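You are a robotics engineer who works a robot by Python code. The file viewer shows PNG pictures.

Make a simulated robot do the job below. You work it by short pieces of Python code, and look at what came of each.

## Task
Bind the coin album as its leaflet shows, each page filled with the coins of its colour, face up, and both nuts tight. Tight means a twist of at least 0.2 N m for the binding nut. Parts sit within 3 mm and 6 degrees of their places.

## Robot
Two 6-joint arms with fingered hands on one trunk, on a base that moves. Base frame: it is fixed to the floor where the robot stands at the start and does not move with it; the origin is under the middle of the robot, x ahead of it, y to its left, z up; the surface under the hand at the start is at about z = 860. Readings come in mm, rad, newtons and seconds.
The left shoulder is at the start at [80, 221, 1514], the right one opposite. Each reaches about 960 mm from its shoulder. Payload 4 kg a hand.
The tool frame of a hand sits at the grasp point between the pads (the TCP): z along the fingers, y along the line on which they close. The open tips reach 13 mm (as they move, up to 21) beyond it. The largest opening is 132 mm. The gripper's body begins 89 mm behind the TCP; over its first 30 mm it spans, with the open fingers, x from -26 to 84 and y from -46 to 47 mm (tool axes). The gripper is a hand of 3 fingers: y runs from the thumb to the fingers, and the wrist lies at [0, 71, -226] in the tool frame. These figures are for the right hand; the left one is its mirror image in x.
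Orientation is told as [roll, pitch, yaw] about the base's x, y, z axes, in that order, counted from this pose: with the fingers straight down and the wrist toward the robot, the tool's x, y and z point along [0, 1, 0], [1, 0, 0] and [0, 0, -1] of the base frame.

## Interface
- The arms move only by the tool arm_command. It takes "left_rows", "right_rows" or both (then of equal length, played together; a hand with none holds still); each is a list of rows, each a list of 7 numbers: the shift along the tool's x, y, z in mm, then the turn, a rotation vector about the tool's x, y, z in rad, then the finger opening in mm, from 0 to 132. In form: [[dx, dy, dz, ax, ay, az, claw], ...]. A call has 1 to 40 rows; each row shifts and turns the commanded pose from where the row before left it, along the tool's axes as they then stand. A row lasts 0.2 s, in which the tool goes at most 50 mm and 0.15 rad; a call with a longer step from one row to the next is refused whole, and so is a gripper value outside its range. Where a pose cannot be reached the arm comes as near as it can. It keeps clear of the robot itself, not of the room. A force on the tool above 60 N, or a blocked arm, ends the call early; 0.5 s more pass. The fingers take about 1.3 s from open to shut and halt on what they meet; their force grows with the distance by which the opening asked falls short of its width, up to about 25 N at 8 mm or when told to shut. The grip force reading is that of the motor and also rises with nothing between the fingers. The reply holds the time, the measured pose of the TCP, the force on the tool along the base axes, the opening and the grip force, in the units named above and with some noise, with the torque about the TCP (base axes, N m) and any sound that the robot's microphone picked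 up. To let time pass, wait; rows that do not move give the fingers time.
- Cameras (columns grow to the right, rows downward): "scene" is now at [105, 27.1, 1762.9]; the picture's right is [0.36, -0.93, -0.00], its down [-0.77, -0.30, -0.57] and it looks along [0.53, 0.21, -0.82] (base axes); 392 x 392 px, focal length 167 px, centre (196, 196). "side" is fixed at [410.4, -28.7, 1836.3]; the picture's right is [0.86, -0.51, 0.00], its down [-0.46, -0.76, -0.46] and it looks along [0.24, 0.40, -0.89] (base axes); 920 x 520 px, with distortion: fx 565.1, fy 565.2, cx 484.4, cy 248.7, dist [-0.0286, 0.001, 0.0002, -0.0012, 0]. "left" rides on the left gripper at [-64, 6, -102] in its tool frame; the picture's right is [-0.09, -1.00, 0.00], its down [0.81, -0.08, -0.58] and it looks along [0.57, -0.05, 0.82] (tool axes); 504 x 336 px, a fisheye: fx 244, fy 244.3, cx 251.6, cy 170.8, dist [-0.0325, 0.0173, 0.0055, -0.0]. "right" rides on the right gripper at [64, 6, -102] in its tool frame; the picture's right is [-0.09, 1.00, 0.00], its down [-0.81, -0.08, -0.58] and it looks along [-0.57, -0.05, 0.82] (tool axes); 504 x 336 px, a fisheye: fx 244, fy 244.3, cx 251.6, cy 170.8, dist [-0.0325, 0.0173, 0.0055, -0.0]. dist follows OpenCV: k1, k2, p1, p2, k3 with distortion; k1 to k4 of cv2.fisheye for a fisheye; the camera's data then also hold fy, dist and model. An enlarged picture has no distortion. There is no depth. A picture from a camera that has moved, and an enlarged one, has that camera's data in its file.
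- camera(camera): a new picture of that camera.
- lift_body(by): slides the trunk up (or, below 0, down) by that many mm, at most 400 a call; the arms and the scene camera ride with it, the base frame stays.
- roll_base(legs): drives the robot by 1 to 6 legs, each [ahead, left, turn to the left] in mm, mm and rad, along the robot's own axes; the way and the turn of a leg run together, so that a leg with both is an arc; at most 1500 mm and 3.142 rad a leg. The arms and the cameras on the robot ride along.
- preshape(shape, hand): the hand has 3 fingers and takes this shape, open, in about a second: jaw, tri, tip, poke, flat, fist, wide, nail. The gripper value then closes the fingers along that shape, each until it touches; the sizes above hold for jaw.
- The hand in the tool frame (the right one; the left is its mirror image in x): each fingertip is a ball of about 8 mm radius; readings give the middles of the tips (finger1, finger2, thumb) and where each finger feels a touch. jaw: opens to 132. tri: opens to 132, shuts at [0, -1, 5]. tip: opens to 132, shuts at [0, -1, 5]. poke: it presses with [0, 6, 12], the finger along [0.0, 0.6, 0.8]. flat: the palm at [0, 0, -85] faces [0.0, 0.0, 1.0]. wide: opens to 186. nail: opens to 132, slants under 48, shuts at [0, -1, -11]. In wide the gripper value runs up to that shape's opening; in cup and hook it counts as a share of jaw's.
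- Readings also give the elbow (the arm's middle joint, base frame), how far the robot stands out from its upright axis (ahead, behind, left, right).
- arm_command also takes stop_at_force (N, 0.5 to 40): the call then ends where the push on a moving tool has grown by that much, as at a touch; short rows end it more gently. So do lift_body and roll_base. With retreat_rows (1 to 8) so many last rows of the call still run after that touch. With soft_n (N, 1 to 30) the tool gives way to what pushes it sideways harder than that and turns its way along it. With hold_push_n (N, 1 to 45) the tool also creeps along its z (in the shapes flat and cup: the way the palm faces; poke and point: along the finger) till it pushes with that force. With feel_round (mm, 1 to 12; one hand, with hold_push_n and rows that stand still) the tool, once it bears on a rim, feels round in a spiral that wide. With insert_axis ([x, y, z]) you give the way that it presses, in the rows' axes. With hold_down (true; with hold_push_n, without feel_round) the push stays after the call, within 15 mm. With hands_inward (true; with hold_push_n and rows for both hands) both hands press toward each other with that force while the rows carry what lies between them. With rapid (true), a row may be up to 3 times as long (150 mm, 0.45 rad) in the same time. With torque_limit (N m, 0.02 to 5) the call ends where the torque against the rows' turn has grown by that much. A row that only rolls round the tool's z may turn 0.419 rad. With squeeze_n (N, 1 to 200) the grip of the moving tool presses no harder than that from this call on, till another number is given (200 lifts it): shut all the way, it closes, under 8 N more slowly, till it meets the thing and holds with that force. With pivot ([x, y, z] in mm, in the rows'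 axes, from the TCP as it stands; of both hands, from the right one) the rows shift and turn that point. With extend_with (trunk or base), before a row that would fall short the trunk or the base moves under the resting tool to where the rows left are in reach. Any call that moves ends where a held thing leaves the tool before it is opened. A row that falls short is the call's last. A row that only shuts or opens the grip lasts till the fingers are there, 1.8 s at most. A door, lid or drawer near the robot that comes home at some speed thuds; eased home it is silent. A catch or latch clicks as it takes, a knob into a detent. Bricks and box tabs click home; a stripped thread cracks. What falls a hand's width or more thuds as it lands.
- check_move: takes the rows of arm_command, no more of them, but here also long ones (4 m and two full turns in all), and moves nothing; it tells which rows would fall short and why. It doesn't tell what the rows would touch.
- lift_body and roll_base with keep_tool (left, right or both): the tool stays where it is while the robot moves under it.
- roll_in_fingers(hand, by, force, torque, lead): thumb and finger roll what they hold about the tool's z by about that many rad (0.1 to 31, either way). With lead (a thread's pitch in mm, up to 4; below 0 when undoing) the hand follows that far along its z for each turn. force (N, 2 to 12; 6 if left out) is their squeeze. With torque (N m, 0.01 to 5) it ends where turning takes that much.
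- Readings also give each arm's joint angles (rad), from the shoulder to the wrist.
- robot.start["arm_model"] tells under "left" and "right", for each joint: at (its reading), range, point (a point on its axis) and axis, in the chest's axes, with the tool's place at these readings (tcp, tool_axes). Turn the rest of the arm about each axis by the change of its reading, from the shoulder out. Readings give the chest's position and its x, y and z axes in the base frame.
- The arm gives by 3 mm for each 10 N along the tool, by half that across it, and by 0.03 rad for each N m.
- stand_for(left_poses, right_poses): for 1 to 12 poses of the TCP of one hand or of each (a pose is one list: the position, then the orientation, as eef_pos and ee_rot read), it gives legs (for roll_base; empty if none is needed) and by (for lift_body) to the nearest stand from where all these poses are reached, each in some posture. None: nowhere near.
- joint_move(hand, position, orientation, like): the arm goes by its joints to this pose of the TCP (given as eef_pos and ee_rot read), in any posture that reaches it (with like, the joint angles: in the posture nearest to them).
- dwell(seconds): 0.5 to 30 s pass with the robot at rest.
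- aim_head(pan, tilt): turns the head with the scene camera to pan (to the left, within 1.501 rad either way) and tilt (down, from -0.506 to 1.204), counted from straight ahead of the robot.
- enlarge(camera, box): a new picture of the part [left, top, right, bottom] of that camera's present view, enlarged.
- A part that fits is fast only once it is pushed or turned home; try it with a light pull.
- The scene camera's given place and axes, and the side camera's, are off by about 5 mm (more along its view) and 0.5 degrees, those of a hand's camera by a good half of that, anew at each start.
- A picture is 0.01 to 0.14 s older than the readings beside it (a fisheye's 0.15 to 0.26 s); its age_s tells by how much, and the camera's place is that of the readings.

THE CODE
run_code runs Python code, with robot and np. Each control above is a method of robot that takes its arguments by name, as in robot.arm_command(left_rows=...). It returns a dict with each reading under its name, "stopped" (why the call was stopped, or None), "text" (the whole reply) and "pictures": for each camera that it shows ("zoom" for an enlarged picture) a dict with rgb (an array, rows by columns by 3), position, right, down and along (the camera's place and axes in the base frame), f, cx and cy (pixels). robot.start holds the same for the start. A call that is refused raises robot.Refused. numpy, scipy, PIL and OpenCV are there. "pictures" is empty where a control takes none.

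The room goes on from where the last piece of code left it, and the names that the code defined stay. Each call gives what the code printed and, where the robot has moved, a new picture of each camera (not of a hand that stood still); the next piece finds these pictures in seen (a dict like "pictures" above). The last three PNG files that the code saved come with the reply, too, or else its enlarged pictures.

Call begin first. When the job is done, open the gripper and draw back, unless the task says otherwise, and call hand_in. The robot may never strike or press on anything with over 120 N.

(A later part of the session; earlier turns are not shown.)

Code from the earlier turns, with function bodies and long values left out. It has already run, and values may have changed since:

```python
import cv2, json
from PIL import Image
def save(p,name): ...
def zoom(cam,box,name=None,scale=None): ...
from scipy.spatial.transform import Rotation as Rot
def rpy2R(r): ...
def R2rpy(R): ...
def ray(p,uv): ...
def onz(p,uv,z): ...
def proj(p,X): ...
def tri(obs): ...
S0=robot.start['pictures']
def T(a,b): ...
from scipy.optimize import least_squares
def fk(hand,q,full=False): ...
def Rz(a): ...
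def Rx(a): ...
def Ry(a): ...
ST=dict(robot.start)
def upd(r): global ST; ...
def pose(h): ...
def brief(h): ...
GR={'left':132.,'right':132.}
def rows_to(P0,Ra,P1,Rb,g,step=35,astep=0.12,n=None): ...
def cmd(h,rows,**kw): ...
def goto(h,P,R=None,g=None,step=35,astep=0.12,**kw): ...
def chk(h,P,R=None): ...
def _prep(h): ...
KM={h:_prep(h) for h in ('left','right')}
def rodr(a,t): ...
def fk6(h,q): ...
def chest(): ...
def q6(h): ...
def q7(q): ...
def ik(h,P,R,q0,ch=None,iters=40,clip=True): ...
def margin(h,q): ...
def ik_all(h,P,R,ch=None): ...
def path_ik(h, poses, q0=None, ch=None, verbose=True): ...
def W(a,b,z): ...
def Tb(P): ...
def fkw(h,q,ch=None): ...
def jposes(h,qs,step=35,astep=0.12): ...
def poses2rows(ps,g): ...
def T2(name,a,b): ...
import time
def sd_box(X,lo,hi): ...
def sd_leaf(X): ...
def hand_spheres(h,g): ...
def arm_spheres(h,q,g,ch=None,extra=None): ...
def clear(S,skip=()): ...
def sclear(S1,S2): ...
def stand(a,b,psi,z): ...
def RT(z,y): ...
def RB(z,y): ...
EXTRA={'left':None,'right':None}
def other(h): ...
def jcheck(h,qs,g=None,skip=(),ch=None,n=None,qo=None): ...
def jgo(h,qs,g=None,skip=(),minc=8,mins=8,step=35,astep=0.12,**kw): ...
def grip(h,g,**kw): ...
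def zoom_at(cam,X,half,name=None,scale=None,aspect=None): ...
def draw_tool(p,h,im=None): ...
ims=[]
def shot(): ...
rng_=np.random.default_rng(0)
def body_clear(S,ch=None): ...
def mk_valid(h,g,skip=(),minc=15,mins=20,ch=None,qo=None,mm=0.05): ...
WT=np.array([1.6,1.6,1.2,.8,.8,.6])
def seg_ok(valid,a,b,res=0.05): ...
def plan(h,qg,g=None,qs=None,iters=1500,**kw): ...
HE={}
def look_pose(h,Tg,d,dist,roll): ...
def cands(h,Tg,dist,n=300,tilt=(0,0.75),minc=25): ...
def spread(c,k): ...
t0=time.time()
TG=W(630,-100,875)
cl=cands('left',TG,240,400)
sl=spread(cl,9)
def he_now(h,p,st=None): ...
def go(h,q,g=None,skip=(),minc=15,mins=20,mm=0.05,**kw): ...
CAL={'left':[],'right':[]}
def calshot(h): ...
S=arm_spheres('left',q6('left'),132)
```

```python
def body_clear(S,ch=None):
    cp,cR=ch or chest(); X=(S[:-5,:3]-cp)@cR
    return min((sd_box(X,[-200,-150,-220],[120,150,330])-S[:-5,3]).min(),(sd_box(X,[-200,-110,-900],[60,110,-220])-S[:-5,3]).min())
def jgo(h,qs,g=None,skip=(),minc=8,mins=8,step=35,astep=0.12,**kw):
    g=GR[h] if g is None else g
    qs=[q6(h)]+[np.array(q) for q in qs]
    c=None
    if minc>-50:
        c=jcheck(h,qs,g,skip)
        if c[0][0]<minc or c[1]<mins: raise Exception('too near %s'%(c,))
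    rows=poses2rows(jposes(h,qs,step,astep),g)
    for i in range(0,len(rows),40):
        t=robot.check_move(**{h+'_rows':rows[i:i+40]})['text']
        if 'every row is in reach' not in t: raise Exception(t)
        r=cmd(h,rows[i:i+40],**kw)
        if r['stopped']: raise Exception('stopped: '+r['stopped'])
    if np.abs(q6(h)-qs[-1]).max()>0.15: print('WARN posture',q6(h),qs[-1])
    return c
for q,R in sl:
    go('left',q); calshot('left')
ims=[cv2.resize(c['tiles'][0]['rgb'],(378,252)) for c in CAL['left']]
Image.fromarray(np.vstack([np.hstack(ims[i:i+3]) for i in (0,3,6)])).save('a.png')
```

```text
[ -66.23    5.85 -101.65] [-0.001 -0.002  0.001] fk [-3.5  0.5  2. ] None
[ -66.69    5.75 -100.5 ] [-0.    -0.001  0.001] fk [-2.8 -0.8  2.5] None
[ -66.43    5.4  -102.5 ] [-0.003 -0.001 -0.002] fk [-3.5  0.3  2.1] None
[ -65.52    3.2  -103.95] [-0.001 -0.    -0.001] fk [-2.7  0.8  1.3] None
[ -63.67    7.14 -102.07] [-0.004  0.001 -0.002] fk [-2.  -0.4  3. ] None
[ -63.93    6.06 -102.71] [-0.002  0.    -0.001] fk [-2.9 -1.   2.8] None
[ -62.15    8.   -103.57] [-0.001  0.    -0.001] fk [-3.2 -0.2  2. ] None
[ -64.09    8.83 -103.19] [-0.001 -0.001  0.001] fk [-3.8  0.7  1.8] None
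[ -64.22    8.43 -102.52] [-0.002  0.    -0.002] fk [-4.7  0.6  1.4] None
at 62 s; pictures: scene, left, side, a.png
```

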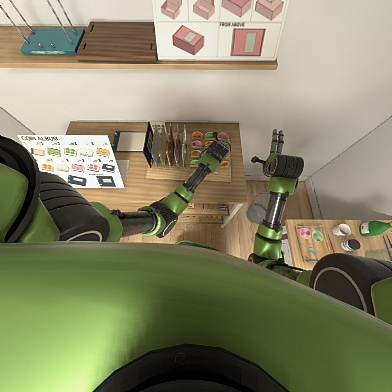

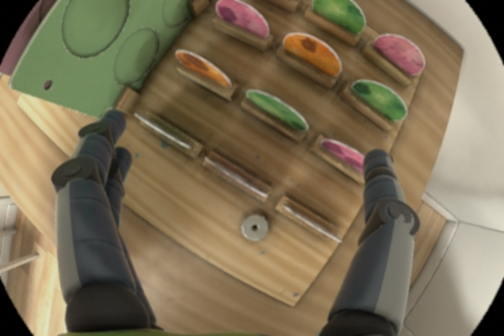

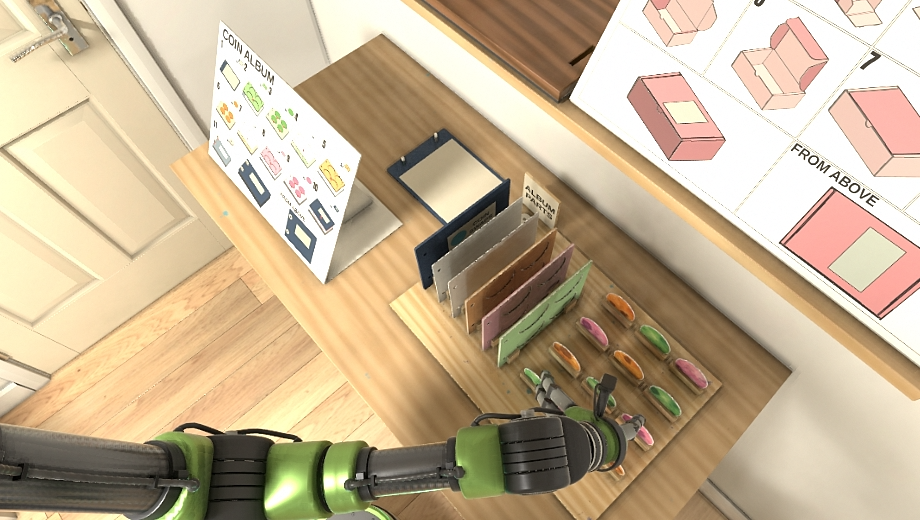

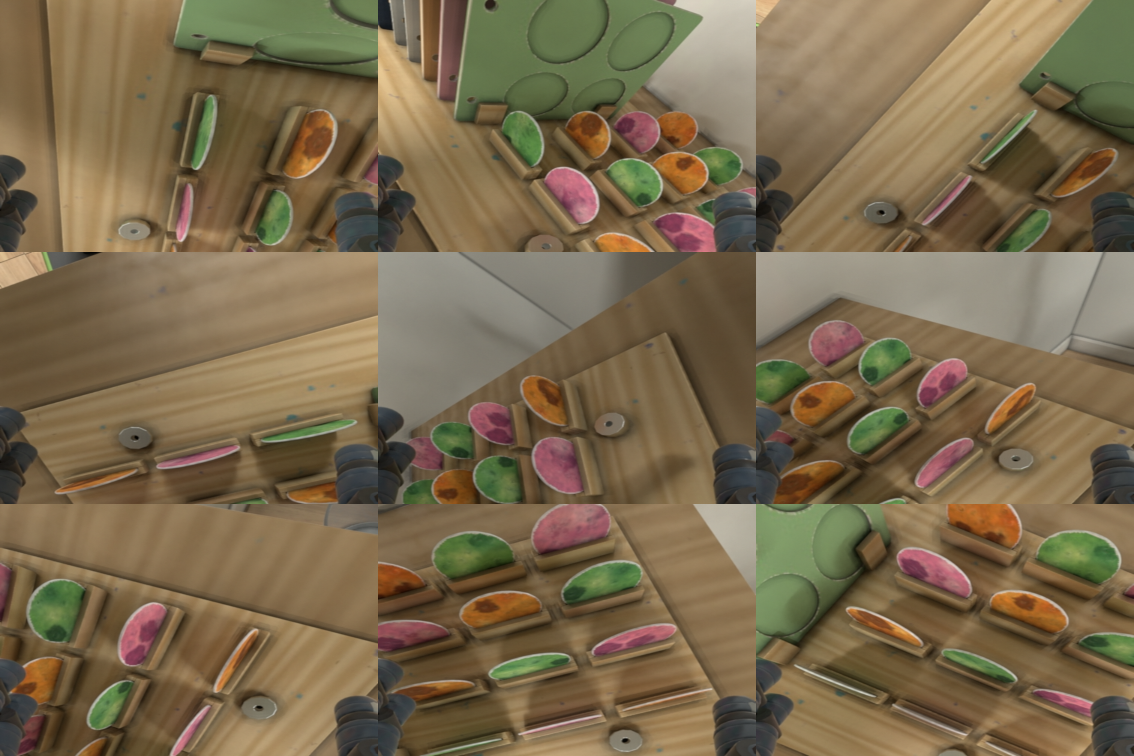

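```python
def fit_he(h):
    A=[];b=[]
    for c in CAL[h]: A.append(np.hstack([c['R'],np.eye(3)])); b.append(c['full']['position']-c['P'])
    A=np.vstack(A);b=np.concatenate(b); x=np.linalg.lstsq(A,b,rcond=None)[0]; print(h,x,'res',(A@x-b).reshape(-1,3).round(1).tolist())
fit_he('left')
go('left',np.array([0.1,-0.1,2.35,0,-1.3,0]))
cr=cands('right',TG,240,500); print(len(cr)); sr=spread(cr,9)
for q,R in sr:
    go('right',q); calshot('right')
fit_he('right')
ims=[cv2.resize(c['tiles'][0]['rgb'],(378,252)) for c in CAL['right']]
Image.fromarray(np.vstack([np.hstack(ims[i:i+3]) for i in (0,3,6)])).save('a.png')
```

```text
left [ -63.101    5.812 -100.145   -0.669    1.903    3.032] res [[0.3, -0.8, 1.1], [-0.2, 0.4, -0.2], [0.2, 0.4, -0.7], [-0.6, -1.1, -1.2], [-0.5, 1.1, 0.8], [0.6, 1.0, 0.8], [-0.8, -0.4, -0.5], [-0.2, -0.8, -0.4], [1.2, 0.2, 0.3]]
115
[  64.98    8.35 -101.95] [ 0.003 -0.003 -0.005] fk [-2.7 -0.4  3.2] None
[  65.15    7.34 -101.49] [-0.001 -0.    -0.002] fk [-3.9 -1.2  1.8] None
[  66.08    6.01 -102.04] [-0.001 -0.003 -0.002] fk [-4.2  0.1  1.6] None
[  65.27    6.34 -101.26] [ 0.001 -0.002 -0.002] fk [-4.  -1.3  3.5] None
[  63.18    4.2  -102.91] [ 0.001 -0.003 -0.005] fk [-3.8 -0.5  2.2] None
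[  65.01    5.8  -102.36] [ 0.002 -0.002 -0.004] fk [-1.6  0.2  1.9] None
[  62.5     4.56 -104.59] [ 0.005 -0.004 -0.003] fk [-4.3  1.2  1.4] None
[  64.39    6.89 -102.61] [ 0.001 -0.004 -0.004] fk [-2.5 -0.1  2.7] None
[  63.59    5.53 -101.6 ] [ 0.001 -0.    -0.002] fk [-3.3  1.2  1.7] None
right [  63.657    5.722 -100.337   -1.917   -0.436    1.682] res [[0.9, 1.2, 1.1], [0.2, -0.2, 0.4], [0.2, 0.4, -0.2], [-0.9, -0.9, 0.1], [0.3, 0.7, -0.1], [-0.4, -0.7, -0.2], [1.6, -0.0, -1.2], [-0.2, -0.2, -0.4], [-1.8, -0.4, 0.4]]
at 107 s; pictures: scene, right, left, side, a.png
```

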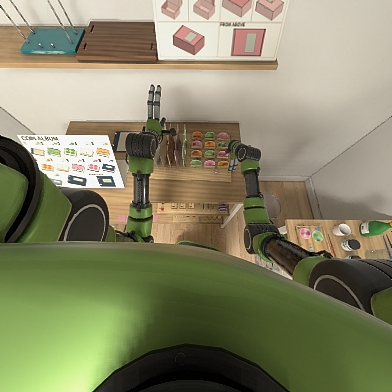

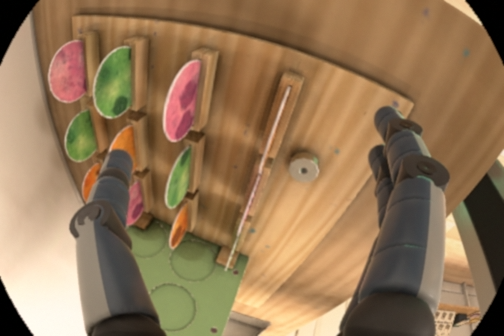

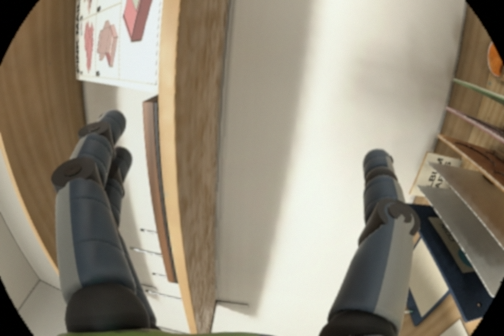

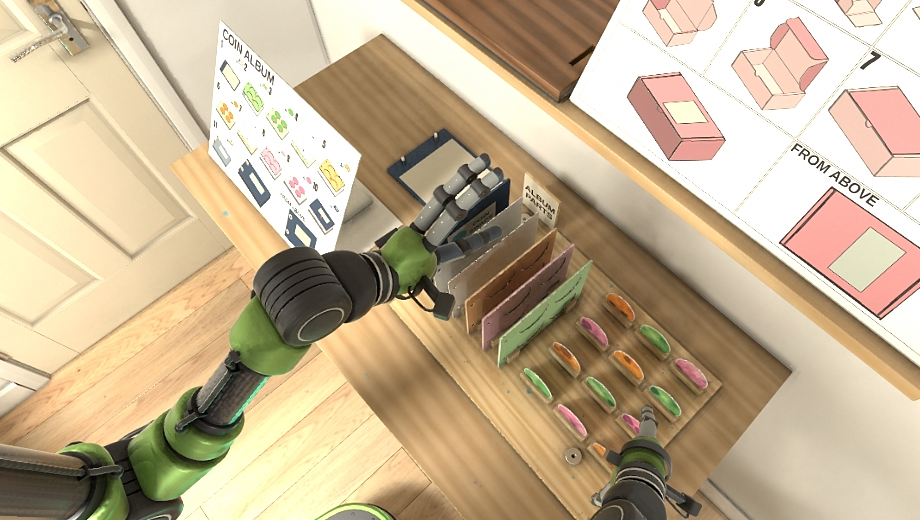

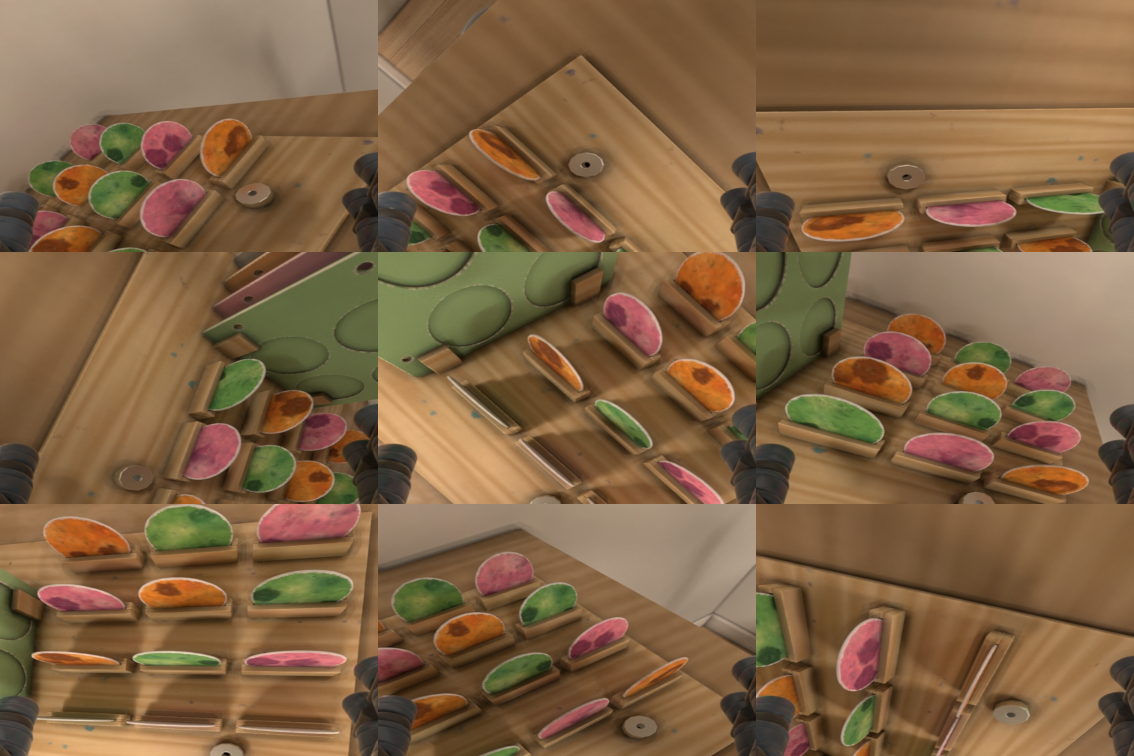

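```python
def ortho(p,O,ex,ey,w,hh,res,interp=cv2.INTER_CUBIC):
    # plane picture: pixel (i,j) -> O+ex*(i-w/2)*res+ey*(j-hh/2)*res
    ii,jj=np.meshgrid(np.arange(w)-w/2,np.arange(hh)-hh/2)
    X=np.array(O)+ii[...,None]*res*np.array(ex)+jj[...,None]*res*np.array(ey)
    u=proj(p,X.reshape(-1,3)).reshape(hh,w,2).astype(np.float32)-PXO
    return cv2.remap(p['rgb'],u[...,0],u[...,1],interp,borderValue=(0,0,0))
PXO=0.5
EA=W(1,0,0);EB=W(0,1,0);EZ=np.array([0,0,1.])
def top(p,a,b,z,w,hh,res): return ortho(p,W(a,b,z),-EB,-EA,w,hh,res)
def top_c(c,a,b,z,w,hh,res):
    o=top(c['full'],a,b,z,w,hh,res)
    for t in c['tiles']:
        x=top(t,a,b,z,w,hh,res); m=cv2.erode((x.sum(2)>0).astype(np.uint8),np.ones((7,7),np.uint8))>0; o[m]=x[m]
    return o
ims=[top_c(c,585,-85,865,420,200,0.7) for h in CAL for c in CAL[h]]
Image.fromarray(np.vstack([np.hstack(ims[i:i+3]) for i in range(0,18,3)])).save('a.png')
```

```text
at 107 s; pictures: a.png
```

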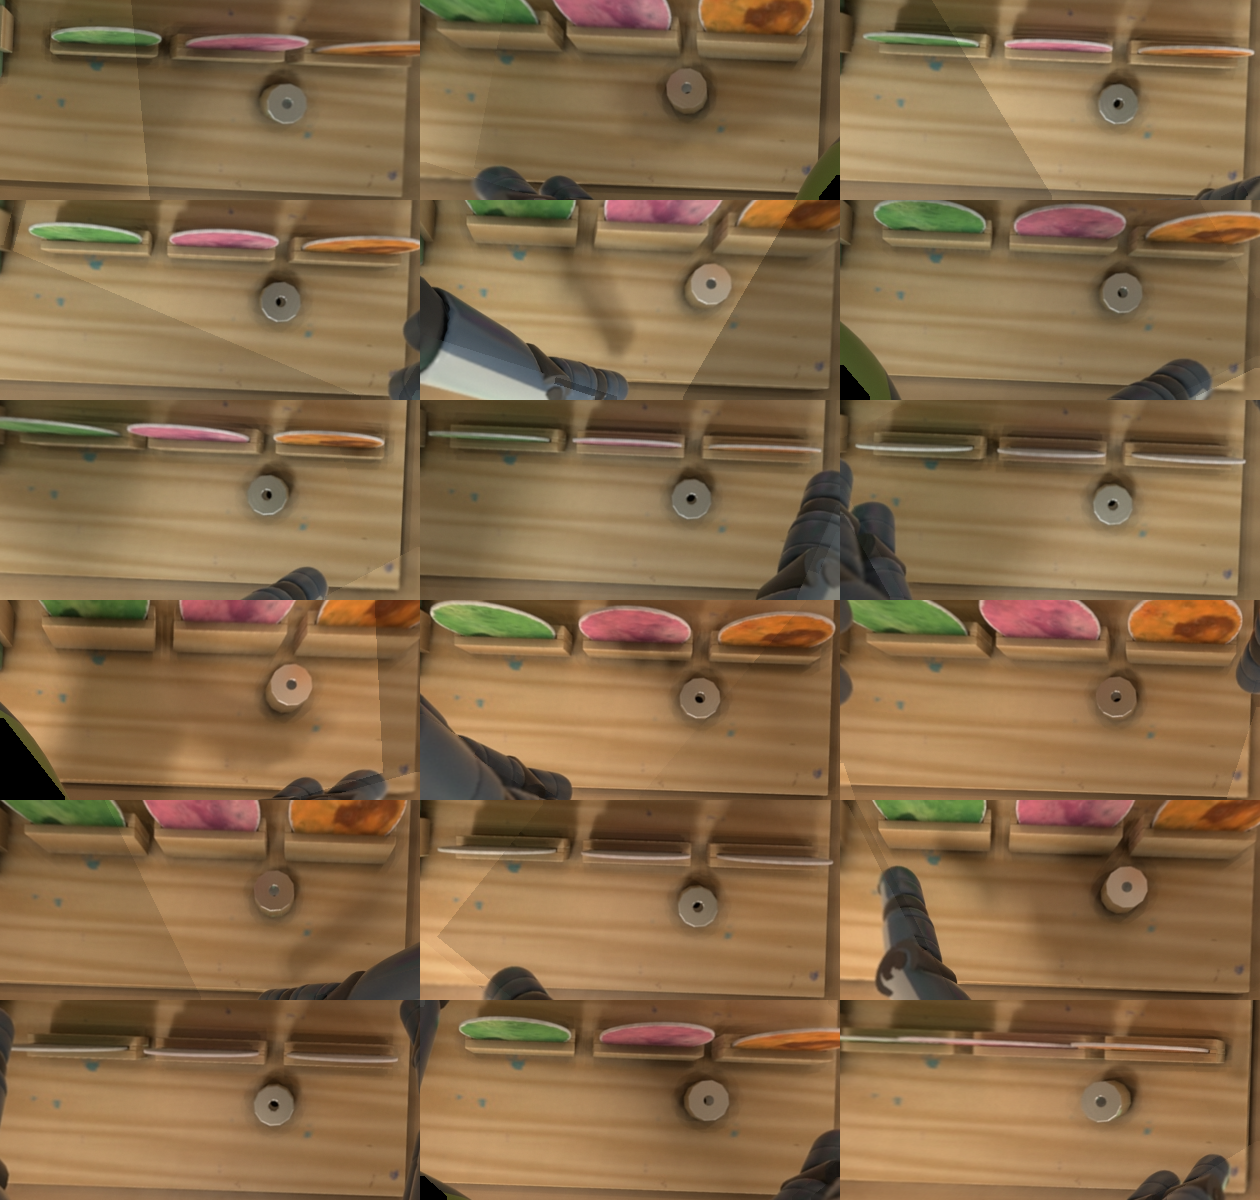

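```python
from scipy import ndimage as ndi
def px2ab(i,j,a,b,w,hh,res): return np.array([a-(j-hh/2)*res, b-(i-w/2)*res])
LM=[px2ab(i,j,585,-85,420,200,0.7) for i,j in [(59,100),(96,62),(306,133),(392,174),(231,12)]]
LM=[np.array([*x,868.]) for x in LM]
DH={h:np.zeros(6) for h in CAL}
def corr(p,h,d=None):
    d=DH[h] if d is None else d
    Rc=np.stack([p['right'],p['down'],p['along']],1); U,_,Vt=np.linalg.svd(Rc); Rc=U@Vt
    q=dict(p); q['position']=p['position']+Rc@d[:3]; Rn=Rc@Rot.from_rotvec(d[3:]).as_matrix()
    q['right'],q['down'],q['along']=Rn.T; return q
def detect(win):
    obs=[]
    for h in CAL:
        for ci,c in enumerate(CAL[h]):
            for li,L in enumerate(LM):
                for t in c['tiles']:
                    p=corr(t,h); u=proj(p,W(*L))[0]
                    if not(25<u[0]<479 and 25<u[1]<311): continue
                    n=100;res=0.3; o=top(p,*L,n,n,res).astype(float)+5
                    f=np.log(o[...,2]/o[...,0]); f=ndi.gaussian_filter(f,2)-ndi.gaussian_filter(f,14)
                    yy,xx=np.mgrid[:n,:n]; m=np.hypot(xx-n/2,yy-n/2)<win/res
                    j,i=np.unravel_index(np.argmax(f*m),f.shape); pk=f[j,i]
                    if pk<0.08: continue
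                    lab,_=ndi.label(f>pk*0.45); mm=lab==lab[j,i]
                    if mm.sum()>900: continue
                    w=(f-pk*0.45)*mm; ab=px2ab((w*xx).sum()/w.sum(),(w*yy).sum()/w.sum(),L[0],L[1],n,n,res)
                    obs.append((h,ci,li,t,proj(p,W(*ab,L[2]))[0])); break
    return obs
def ba(obs,mode='cam'):
    def res(x):
        D={'left':x[:6],'right':x[6:12]}; Ls=x[12:12+3*len(LM)].reshape(-1,3); out=[]
        for h,ci,li,t,u in obs:
            p=corr(t,h,D[h]); X=W(*Ls[li]); out.append((proj(p,X)[0]-u)*np.linalg.norm(X-p['position'])/p['f'])
        return np.concatenate(out)
    x0=np.r_[DH['left'],DH['right'],np.concatenate(LM)]
    s=least_squares(res,x0,loss='soft_l1',f_scale=0.3,x_scale=np.r_[[1,1,1,.005,.005,.005]*2,np.ones(3*len(LM))]); return s.x,res(s.x).reshape(-1,2)
for win in (8,4,3):
    obs=detect(win); x,rs=ba(obs); DH['left']=x[:6];DH['right']=x[6:12];LM=list(x[12:].reshape(-1,3))
    print(len(obs),'median',np.median(np.linalg.norm(rs,axis=1)),'rms',np.sqrt((rs**2).mean())); print(DH,np.array(LM))
for o,r_ in zip(obs,rs): print(o[0][0],o[1],o[2],r_.round(2),end=' | ')
```

```text
58 median 1.0426466749618872 rms 1.0397518871684568
{'left': array([ 3.026,  3.125,  4.72 ,  0.009, -0.003,  0.024]), 'right': array([ 1.112,  0.405,  9.288, -0.004, -0.004,  0.043])} [[ 589.557   17.3    869.838]
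 [ 613.79    -7.639  869.924]
 [ 563.356 -148.426  869.118]
 [ 534.503 -205.207  868.35 ]
 [ 646.905  -98.559  869.72 ]]
58 median 1.0498602692335737 rms 1.0402051798406498
{'left': array([ 3.042,  3.121,  4.771,  0.009, -0.003,  0.024]), 'right': array([ 1.099,  0.379,  9.341, -0.004, -0.004,  0.043])} [[ 589.575   17.282  869.836]
 [ 613.801   -7.653  869.932]
 [ 563.362 -148.41   869.117]
 [ 534.524 -205.162  868.358]
 [ 646.892  -98.557  869.703]]
58 median 1.0469251465330238 rms 1.040008106356548
{'left': array([ 3.042,  3.118,  4.676,  0.009, -0.003,  0.024]), 'right': array([ 1.101,  0.38 ,  9.249, -0.004, -0.004,  0.043])} [[ 589.556   17.329  869.834]
 [ 613.792   -7.616  869.93 ]
 [ 563.335 -148.431  869.116]
 [ 534.484 -205.203  868.359]
 [ 646.896  -98.555  869.711]]
l 0 0 [ 0.07 -0.29] | l 0 1 [-0.27  0.57] | l 0 2 [-0.83  0.22] | l 0 3 [-1.28  0.37] | l 0 4 [-0.35  0.09] | l 1 0 [0.51 3.54] | l 1 2 [-1.76  1.33] | l 2 0 [-0.28 -0.03] | l 2 1 [-0.82  0.26] | l 2 2 [-0.36 -0.82] | l 2 4 [-0.37 -0.58] | l 3 0 [-2.03  0.72] | l 3 1 [-2.45  0.62] | l 3 2 [-0.78 -0.01] | l 3 4 [-1.17 -0.  ] | l 4 1 [0.57 0.12] | l 4 2 [ 0.7 -0. ] | l 4 3 [ 1.21 -0.28] | l 5 1 [-0.6   0.01] | l 5 2 [-0.29  0.67] | l 6 0 [ 1.54 -0.54] | l 6 1 [ 1.73 -0.97] | l 6 2 [ 1.44 -0.61] | l 6 4 [ 1.44 -0.4 ] | l 7 0 [0.98 0.06] | l 7 1 [ 1.69 -0.18] | l 7 2 [1.07 0.23] | l 7 4 [0.89 0.07] | l 8 0 [-0.05 -0.66] | l 8 1 [ 0.75 -0.19] | l 8 2 [-0.03  0.03] | l 8 4 [ 0.21 -0.31] | r 0 1 [-0.41  2.25] | r 0 2 [-0.86  1.26] | r 1 0 [0.41 0.23] | r 1 1 [ 0.05 -0.06] | r 1 2 [-0.53  0.48] | r 1 3 [-0.78  0.32] | r 2 1 [1.18 0.61] | r 3 0 [ 0.23 -0.93] | r 3 1 [ 0.5  -0.42] | r 3 2 [ 1.43 -0.17] | r 4 2 [ 1.53 -1.49] | r 4 4 [ 0.93 -2.53] | r 5 1 [-0.04  0.82] | r 5 2 [ 0.26 -0.29] | r 6 0 [-0.48 -0.96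] | r 6 1 [-0.17 -1.08] | r 6 2 [ 0.09 -2.17] | r 6 3 [-0.26 -3.3 ] | r 6 4 [-0.78 -1.88] | r 7 1 [-1.6   0.26] | r 7 2 [-1.92 -0.53] | r 7 4 [-2.44  0.17] | r 8 0 [0.38 0.61] | r 8 1 [0.42 0.98] | r 8 2 [0.75 0.71] | r 8 4 [-0.02  1.94] |
at 107 s; pictures: none, as the robot has not moved
```

```python
def camR(p):
    Rc=np.stack([p['right'],p['down'],p['along']],1); U,_,Vt=np.linalg.svd(Rc); return U@Vt
def setcam(p,pos,Rn):
    q=dict(p); q['position']=pos; q['right'],q['down'],q['along']=Rn.T; return q
def basepose(h,c,src):
    if src=='cam': return c['full']['position'],camR(c['full'])
    if src=='eef': P,R=c['P'],c['R']
    if src=='fk': P,R,_=fkw(h,c['q'],c['ch'])
    return P+R@HE[h][0],R@camR(dict(zip(('right','down','along'),HE[h][1].T)))
def fitmodel(src,use):
    BP={(h,i):basepose(h,c,src) for h in CAL for i,c in enumerate(CAL[h])}
    def res(x):
        Ls=x[26:].reshape(-1,3); out=[]
        for h,ci,li,t,u in obs:
            d=x[:13]*use if h=='left' else x[13:26]*use
            pos,Rc=BP[(h,ci)]
            p=setcam(t,pos+Rc@d[:3]+d[6:9],Rot.from_rotvec(d[9:12]/200).as_matrix()@Rc@Rot.from_rotvec(d[3:6]/200).as_matrix())
            X=W(*Ls[li]); v=(X-p['position'])@np.stack([p['right'],p['down'],p['along']],1)
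            out.append((v[:2]/v[2]*(1+d[12]/200)-(u-[t['cx'],t['cy']])/t['f'])*v[2])
        return np.r_[np.concatenate(out),x[:26]*0.02]
    s=least_squares(res,np.r_[np.zeros(26),np.concatenate(LM)]); r=s.fun[:-26]
    print(src,use,'rms',np.sqrt((r**2).mean()).round(3)); print('  ',s.x[:13].round(1),s.x[13:26].round(1)); return s
for src in('cam','eef','fk'):
    for use in([1]*6+[0]*7,[1]*9+[0]*4,[1]*13): s=fitmodel(src,np.array(use))
c=CAL['left'][0]; print(c['full']['position'],c['tiles'][0]['position'],c['tiles'][1]['position'],{k:v for k,v in c['tiles'][0].items() if k!='rgb'})
```

```text
cam [1 1 1 1 1 1 0 0 0 0 0 0 0] rms 0.919
   [ 2.5  1.9  7.8  0.7 -0.1  3.4 -0.   0.   0.  -0.  -0.  -0.  -0. ] [ 2.1  0.4 12.3 -0.7 -1.7  7.5  0.   0.  -0.   0.   0.   0.   0. ]
cam [1 1 1 1 1 1 1 1 1 0 0 0 0] rms 0.591
   [ 2.2  1.1  3.3  0.   0.1  2.  -0.5 -1.  -0.8  0.   0.   0.  -0. ] [ 1.4  2.1  8.   0.6 -0.6  3.7  0.5  1.   0.8  0.   0.  -0.  -0. ]
cam [1 1 1 1 1 1 1 1 1 1 1 1 1] rms 0.482
   [ 1.2  2.   1.7  0.8  0.8  0.   1.4  0.5 -0.4  0.6  1.7  1.2 -2.9] [ 1.4  2.3  4.9  0.8 -0.8  1.8 -1.4 -0.5  0.4  3.1 -1.9  1.2 -1.6]
eef [1 1 1 1 1 1 0 0 0 0 0 0 0] rms 0.515
   [-0.7  1.2 11.9  0.4 -0.   2.6 -0.  -0.  -0.  -0.  -0.  -0.   0. ] [ 4.6  0.2 16.4 -0.4 -3.6  3.8 -0.   0.  -0.  -0.   0.  -0.   0. ]
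eef [1 1 1 1 1 1 1 1 1 0 0 0 0] rms 0.495
   [-0.7  1.1 21.5  0.3 -0.   2.1  0.2  0.2 -0.6  0.  -0.   0.  -0. ] [ 4.2  0.5 26.9 -0.1 -3.6  3.5 -0.2 -0.2  0.6 -0.   0.   0.  -0. ]
eef [1 1 1 1 1 1 1 1 1 1 1 1 1] rms 0.463
   [-1.3  1.7 25.2  0.8  0.5  2.2  1.1  0.4 -0.4  1.3  2.3 -0.1  0.6] [ 4.1  0.7 31.7  0.2 -3.6  4.2 -1.1 -0.4  0.4  1.7  0.5  0.4 -0.6]
fk [1 1 1 1 1 1 0 0 0 0 0 0 0] rms 0.519
   [-0.5 -0.1 10.6 -0.9 -0.   4.1 -0.   0.   0.   0.   0.   0.  -0. ] [ 5.   0.2 15.7 -0.9 -3.6  6.   0.   0.   0.   0.  -0.  -0.   0. ]
fk [1 1 1 1 1 1 1 1 1 0 0 0 0] rms 0.508
   [-0.6 -0.2  5.1 -0.9 -0.   4.2 -0.2 -0.2  0.2  0.   0.   0.   0. ] [ 5.1  0.1  9.8 -0.9 -3.6  5.8  0.1  0.2 -0.2 -0.  -0.  -0.  -0. ]
fk [1 1 1 1 1 1 1 1 1 1 1 1 1] rms 0.466
   [-1.7  1.  18.7  0.1  0.9  4.5  0.8 -0.3  0.2  1.6  0.4  0.2 -8.1] [ 4.9  0.1 23.  -1.  -3.6  6.2 -0.8  0.3 -0.2  1.4 -1.4 -0.3 -7.8]
[ 577.9  137.1 1088.5] [ 577.9  137.1 1088.5] [ 577.9  137.1 1088.5] {'position': array([ 577.9,  137.1, 1088.5]), 'right': array([0.937, 0.331, 0.111]), 'down': array([ 0.252, -0.862,  0.44 ]), 'along': array([ 0.241, -0.384, -0.891]), 'f': 383.5, 'cx': 256.0, 'cy': 421.5, 'age_s': 0.233}
at 107 s; pictures: none, as the robot has not moved
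```

```python
def cands2(h,n):
    valid=mk_valid(h,132,minc=25,mm=0.15); out=[]
    for i in range(n):
        t=rng_.uniform(0,0.6); az=rng_.uniform(-1.5,1.5); d=[np.sin(t)*np.cos(az),np.sin(t)*np.sin(az),-np.cos(t)]
        dist=rng_.choice([175,200,330,400]); Tg=W(585+rng_.uniform(-.3,.3)*dist,-90+rng_.uniform(-.35,.35)*dist,870)
        P,R=look_pose(h,Tg,d,dist,rng_.uniform(-np.pi,np.pi))
        q0=q6(h).copy(); q0[3]=0; q0[5]=rng_.choice([-2,0,2]); q0[4]=-1.2
        q,e=ik(h,P,R,q0,iters=25)
        if e<2e-3 and q[4]<0 and valid(q): out.append((q,R,P))
    sel=[out[0]]
    while len(sel)<min(9,len(out)): sel.append(max(out,key=lambda x:min(Rot.from_matrix(x[1].T@s[1]).magnitude()*60+np.linalg.norm(x[2]-s[2]) for s in sel)))
    return sorted(sel,key=lambda x:x[0][5])
def calshot2(h):
    upd(robot.dwell(seconds=0.6)); P,R=pose(h); full=robot.camera(camera=h)['pictures'][h]; t=[]
    for L in LM:
        u=proj(full,W(*L))[0]
        if 60<u[0]<444 and 25<u[1]<311:
            x=int(np.clip(u[0]-63,0,378));y=int(np.clip(u[1]-42,0,252)); t.append(zoom(h,[x,y,x+126,y+84]))
    CAL[h].append(dict(P=P,R=R,q=q6(h),full=full,tiles=t,ch=chest()))
for q,R,P in cands2('right',500)[::-1]:
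    try: go('right',q); calshot2('right')
    except Exception as e: print('skip',str(e)[:200])
go('right',np.array([-0.1,-0.1,2.35,0,-1.3,0]))
for q,R,P in cands2('left',700):
    try: go('left',q); calshot2('left')
    except Exception as e: print('skip',str(e)[:200])
for win in (8,4):
    obs=detect(win); print(len(obs))
    x,rs=ba(obs); DH['left']=x[:6];DH['right']=x[6:12];LM=list(x[12:].reshape(-1,3))
for src in('cam','eef','fk'):
    for use in([1]*6+[0]*7,[1]*9+[0]*4,[1]*13): s=fitmodel(src,np.array(use))
```

```text
136
130
cam [1 1 1 1 1 1 0 0 0 0 0 0 0] rms 1.107
   [ 2.7  0.2  0.2 -0.7 -0.  -0.   0.  -0.   0.   0.  -0.  -0.   0. ] [ 1.5  2.9  3.8  1.5 -0.7  2.2 -0.  -0.   0.   0.  -0.   0.   0. ]
cam [1 1 1 1 1 1 1 1 1 0 0 0 0] rms 0.704
   [ 2.3  0.4  0.3 -0.4  0.2 -0.5 -0.8 -1.1 -0.2 -0.  -0.  -0.   0. ] [ 1.4  2.4  3.4  0.8 -0.3  1.3  0.8  1.1  0.2  0.   0.   0.  -0. ]
cam [1 1 1 1 1 1 1 1 1 1 1 1 1] rms 0.668
   [ 2.5  0.5  1.  -0.3  0.  -0.4 -1.5 -0.7 -0.2 -0.4 -0.4 -0.1 -0.4] [ 1.4  2.7  5.3  1.1 -0.3  1.6  1.5  0.7  0.2  0.   0.5  0.3 -1.9]
eef [1 1 1 1 1 1 0 0 0 0 0 0 0] rms 0.584
   [-1.2  0.4  0.3 -0.2  0.3 -0.7 -0.  -0.   0.   0.   0.  -0.   0. ] [ 1.6  0.8  4.6  0.  -0.9  0.8 -0.  -0.  -0.   0.  -0.   0.   0. ]
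eef [1 1 1 1 1 1 1 1 1 0 0 0 0] rms 0.582
   [-1.2  0.4  0.  -0.2  0.3 -0.8  0.1 -0.  -0.2  0.   0.  -0.   0. ] [ 1.6  0.7  4.8 -0.  -0.9  0.8 -0.   0.   0.2  0.  -0.  -0.   0. ]
eef [1 1 1 1 1 1 1 1 1 1 1 1 1] rms 0.558
   [-1.2  0.3  0.3 -0.2  0.3 -0.1  0.2 -0.2 -0.3 -0.3  0.   0.6 -0.4] [ 1.9  0.6  5.1 -0.1 -1.1  1.  -0.2  0.2  0.3 -0.3 -0.1  0.2 -0.3]
fk [1 1 1 1 1 1 0 0 0 0 0 0 0] rms 0.744
   [-0.8 -0.8  0.6 -1.2  0.2 -0.7  0.   0.  -0.   0.  -0.  -0.  -0. ] [ 2.5  2.   5.   0.6 -1.3  0.5  0.  -0.  -0.  -0.   0.  -0.  -0. ]
fk [1 1 1 1 1 1 1 1 1 0 0 0 0] rms 0.703
   [-0.9 -0.7  1.2 -1.1  0.2 -0.8 -0.3 -0.3  0.4 -0.  -0.   0.   0. ] [ 2.5  2.   4.5  0.5 -1.1  0.3  0.3  0.3 -0.4 -0.  -0.  -0.   0. ]
fk [1 1 1 1 1 1 1 1 1 1 1 1 1] rms 0.683
   [-1.  -0.9  1.2 -1.2  0.3 -0.8 -0.  -0.4  0.6  0.4  0.2  0.1 -0.1] [ 2.5  1.7  5.7  0.2 -1.2  0.4  0.   0.4 -0.6  0.3 -0.4  0.2 -1.2]
at 192 s; pictures: scene, right, left, side, 336_zoom.png, 337_zoom.png, 338_zoom.png
```

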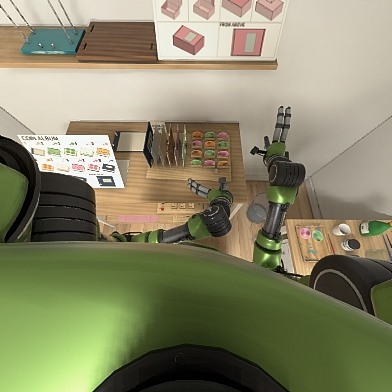

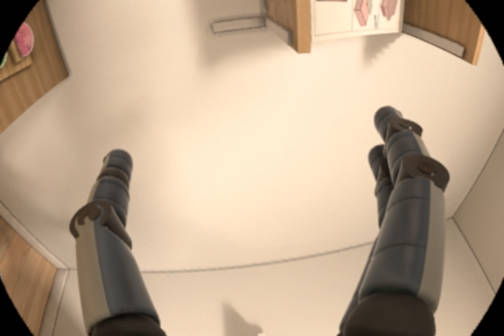

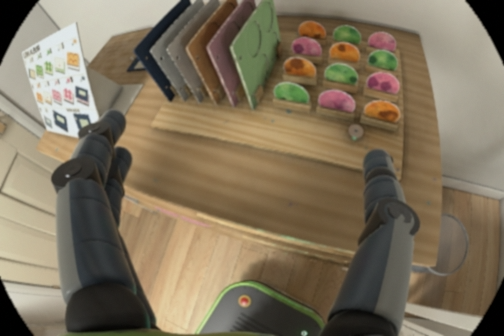

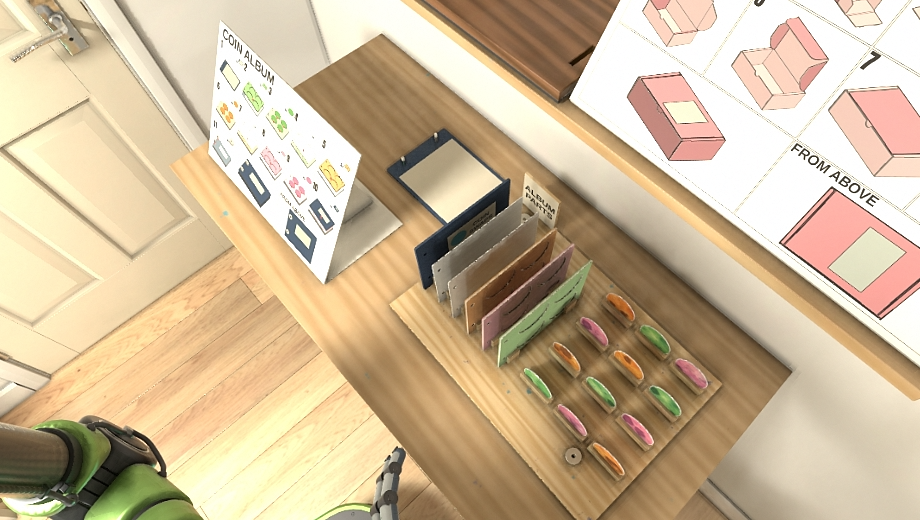

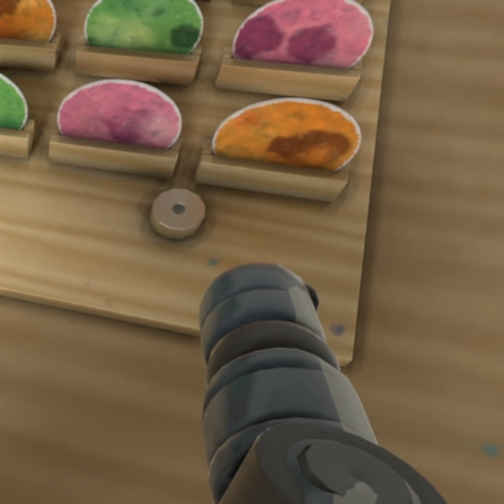

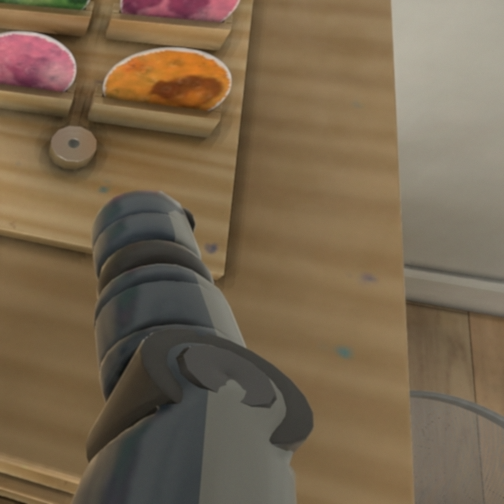

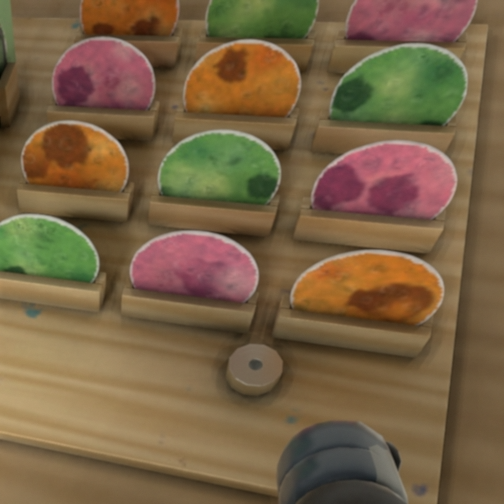

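```python
s=fitmodel('eef',np.array([1]*6+[0]*7)); LM=list(s.x[26:].reshape(-1,3)); print(np.array(LM))
HC={}
for h,d in(('left',s.x[:13]),('right',s.x[13:26])):
    Rc=camR(dict(zip(('right','down','along'),HE[h][1].T))); HC[h]=(HE[h][0]+Rc@d[:3],Rc@Rot.from_rotvec(d[3:6]/200).as_matrix()); print(h,HC[h][0],HC[h][1].T)
def fix(p,h,P=None,R=None):
    if P is None: P,R=pose(h)
    return setcam(p,P+R@HC[h][0],R@HC[h][1])
def tool(p,h): return setcam(p,HC[h][0],HC[h][1])
for h in CAL:
    for c in CAL[h]:
        c['F']=fix(c['full'],h,c['P'],c['R']); c['T']=[fix(t,h,c['P'],c['R']) for t in c['tiles']]
def sphere_outline(p,C,r,n=60):
    d=np.array(C)-p['position'];L=np.linalg.norm(d);d/=L; e1=np.cross(d,[.3,.5,.8]);e1/=np.linalg.norm(e1);e2=np.cross(d,e1); a=np.arcsin(r/L); t=np.linspace(0,2*np.pi,n)
    return proj(p,p['position']+100*(d*np.cos(a)+np.sin(a)*(np.cos(t)[:,None]*e1+np.sin(t)[:,None]*e2)))
def dots(im,u,col=(255,0,0),r=1,s=1):
    for x in np.array(u).reshape(-1,2):
        if np.all(np.abs(x)<1e4): cv2.circle(im,(int(round((x[0]*s-.5)*4)),int(round((x[1]*s-.5)*4))),int(r*4),col,-1,cv2.LINE_AA,2)
    return im
def hz(h,Xtool,half=42):
    p=tool(S0[h],h); u=proj(p,Xtool)[0]; x=int(np.clip(u[0]-half,0,504-2*half));y=int(np.clip(u[1]-half,0,336-2*half))
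    return zoom(h,[x,y,x+2*half,y+2*half])
ims=[]
for h in('left','right'):
    row=[]
    for g in (132,20):
        grip(h,g); upd(robot.dwell(seconds=0.5)); ft=np.array(ST[h+'_fingertips']); print(ft.tolist())
        for X in ([ft[0],ft[2]] if g>100 else [np.array([0,0,5])]):
            p=tool(hz(h,X,42 if g>100 else 60),h); im=p['rgb'].copy()
            for t in ft: dots(im,sphere_outline(p,t,8),r=1)
            row.append(cv2.resize(im,(420,420)))
    ims.append(np.hstack(row))
Image.fromarray(np.vstack(ims)).save('a.png')
```

```text
eef [1 1 1 1 1 1 0 0 0 0 0 0 0] rms 0.584
   [-1.2  0.4  0.3 -0.2  0.3 -0.7 -0.  -0.   0.   0.   0.  -0.   0. ] [ 1.6  0.8  4.6  0.  -0.9  0.8 -0.  -0.  -0.   0.  -0.   0.   0. ]
[[ 585.408   16.4    868.577]
 [ 610.894   -7.508  868.651]
 [ 563.703 -152.909  868.704]
 [ 536.108 -211.661  869.087]
 [ 647.359  -99.96   868.013]]
left [ -63.321    4.275 -102.182] [[-0.096 -0.995  0.   ]
 [ 0.815 -0.079 -0.574]
 [ 0.571 -0.055  0.819]]
right [ 61.346   6.988 -99.359] [[-0.099  0.995 -0.002]
 [-0.813 -0.082 -0.576]
 [-0.573 -0.056  0.817]]
[[-12.6, 74.1, 4.6], [11.6, 74.0, 5.8], [0.5, -75.4, 4.0]]
[[-12.1, 17.7, 4.6], [12.7, 17.8, 4.8], [0.8, -19.3, 4.2]]
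[[11.6, 73.9, 5.4], [-11.5, 74.0, 5.1], [0.5, -75.0, 3.9]]
[[11.9, 17.7, 5.1], [-11.0, 18.2, 5.0], [-0.1, -18.4, 4.4]]
at 200 s; pictures: scene, right, left, side, a.png
```

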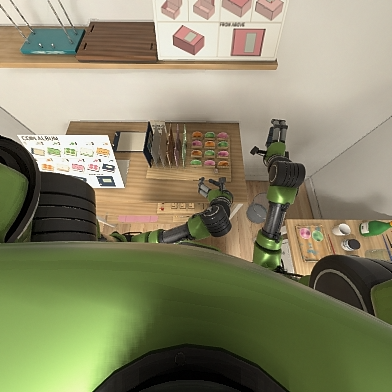

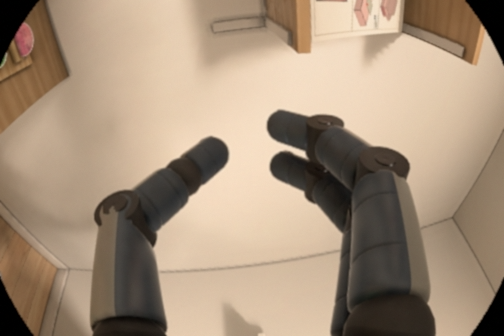

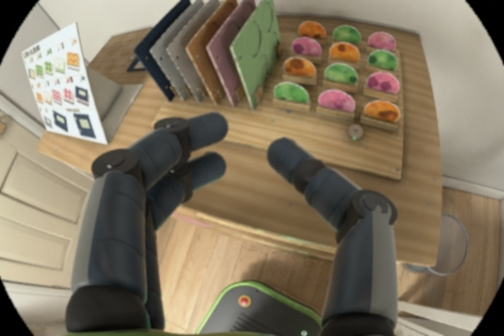

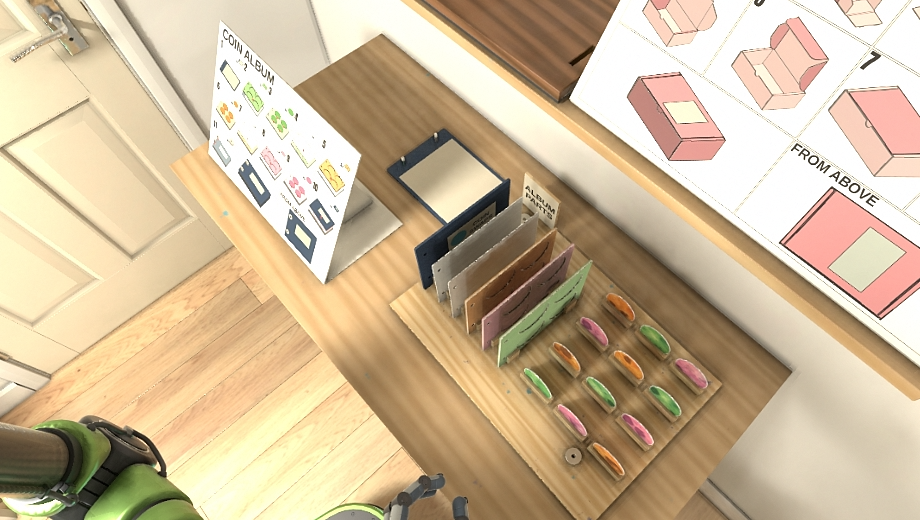

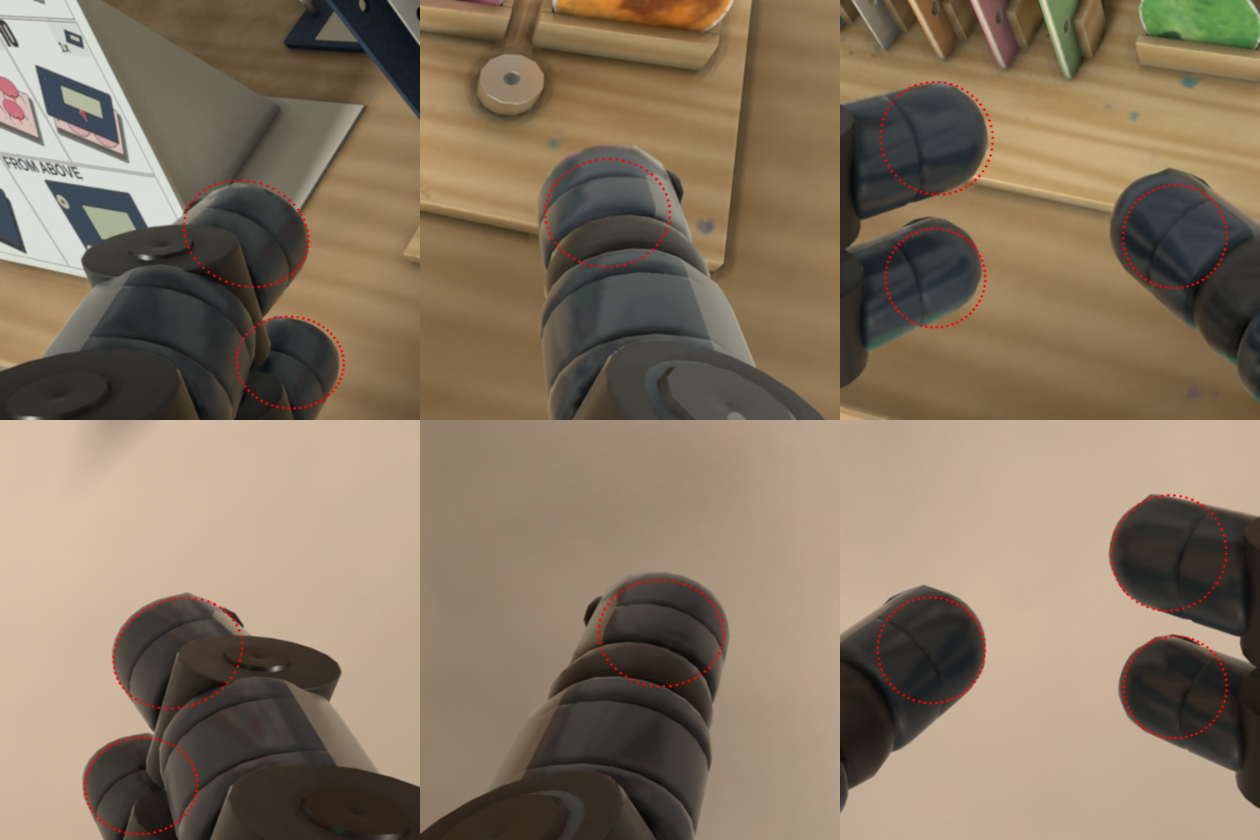

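```python
HC['left'][0][1]-=0.4
for h in CAL:
    for c in CAL[h]:
        c['F']=fix(c['full'],h,c['P'],c['R']); c['T']=[fix(t,h,c['P'],c['R']) for t in c['tiles']]
def orthoc(c,O,ex,ey,w,hh,res):
    o=ortho(c['F'],O,ex,ey,w,hh,res)
    for t in c['T']:
        x=ortho(t,O,ex,ey,w,hh,res); m=cv2.erode((x.sum(2)>0).astype(np.uint8),np.ones((7,7),np.uint8))>0; o[m]=x[m]
    return o
for h in CAL:
    for i,c in enumerate(CAL[h]): print(h,i,Tb(c['F']['position']).round(0),Tb(c['F']['along']).round(2))
def grid(im,step,res,x0,y0,sx=1,sy=1):
    hh,w=im.shape[:2]; im=im.copy()
    for v in range(int((x0-w*res)//step*step),int(x0+w*res),step):
        i=int(round((v-x0)*sx/res+w/2))
        if 0<=i<w: im[:,i]=im[:,i]//2+np.array([0,0,127],np.uint8); cv2.putText(im,str(v),(i+2,10),0,0.35,(255,255,0))
    for v in range(int((y0-hh*res)//step*step),int(y0+hh*res),step):
        j=int(round((v-y0)*sy/res+hh/2))
        if 0<=j<hh: im[j]=im[j]//2+np.array([0,0,127],np.uint8); cv2.putText(im,str(v),(2,j-2),0,0.35,(255,255,0))
    return im
ims=[grid(orthoc(CAL[h][i],W(700,55,950),EA,-EZ,620,500,0.4),20,0.4,700,950,1,-1) for h,i in(('left',1),('right',3),('right',0),('left',17))]
Image.fromarray(np.vstack([np.hstack(ims[:2]),np.hstack(ims[2:])])).save('a.png')
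```

```text
left 0 [ 596.    0. 1089.] [ 0.15 -0.43 -0.89]
left 1 [ 499. -152. 1063.] [ 0.56  0.22 -0.8 ]
left 2 [ 604.  -93. 1110.] [ 0.12 -0.04 -0.99]
left 3 [ 586.  -75. 1106.] [ 0.19 -0.11 -0.98]
left 4 [ 497.  -32. 1058.] [ 0.58 -0.29 -0.76]
left 5 [ 557.  -55. 1096.] [ 0.31 -0.18 -0.93]
left 6 [ 593. -182. 1096.] [ 0.16  0.34 -0.93]
left 7 [ 614. -115. 1111.] [ 0.07  0.06 -1.  ]
left 8 [ 633. -102. 1112.] [-0.  0. -1.]
left 9 [ 544.  165. 1229.] [ 0.28 -0.33 -0.9 ]
left 10 [ 448.  -22. 1216.] [ 0.43 -0.24 -0.87]
left 11 [ 497.  -82. 1033.] [ 0.32 -0.06 -0.94]
left 12 [ 454.  -11. 1020.] [ 0.47 -0.12 -0.87]
left 13 [ 610.  -56. 1166.] [ 0.07 -0.4  -0.91]
left 14 [ 468. -213. 1042.] [ 0.34  0.36 -0.87]
left 15 [ 483.  148. 1251.] [ 0.13 -0.25 -0.96]
left 16 [ 562.   96. 1167.] [ 0.12 -0.41 -0.9 ]
left 17 [ 349.  -97. 1222.] [ 0.34  0.31 -0.89]
right 0 [ 484.  -50. 1047.] [ 0.63 -0.21 -0.74]
right 1 [ 551. -110. 1094.] [ 0.35  0.05 -0.94]
right 2 [ 520. -152. 1072.] [ 0.49  0.21 -0.85]
right 3 [ 489. -137. 1055.] [ 0.61  0.15 -0.78]
right 4 [ 634.  -99. 1108.] [ 0.   -0.01 -1.  ]
right 5 [ 497.  -46. 1056.] [ 0.58 -0.24 -0.78]
right 6 [ 632. -149. 1103.] [ 0.    0.2  -0.98]
right 7 [ 579.  -44. 1097.] [ 0.23 -0.24 -0.94]
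right 8 [ 611. -259. 1046.] [ 0.09  0.66 -0.75]
right 9 [ 406.  -73. 1251.] [ 0.23  0.11 -0.97]
right 10 [ 662.  -45. 1264.] [ 0.07  0.02 -1.  ]
right 11 [ 525.   46. 1172.] [ 0.28 -0.23 -0.93]
right 12 [ 676. -189. 1263.] [-0.01 -0.1  -0.99]
right 13 [ 554. -132. 1063.] [ 0.06 -0.14 -0.99]
right 14 [ 307.   16. 1224.] [ 0.42 -0.08 -0.91]
right 15 [ 402. -243. 1137.] [ 0.41  0.38 -0.83]
right 16 [ 490.  -42. 1040.] [ 0.42 -0.2  -0.88]
right 17 [ 595. -202. 1193.] [ 0.01  0.03 -1.  ]
at 200 s; pictures: a.png
```

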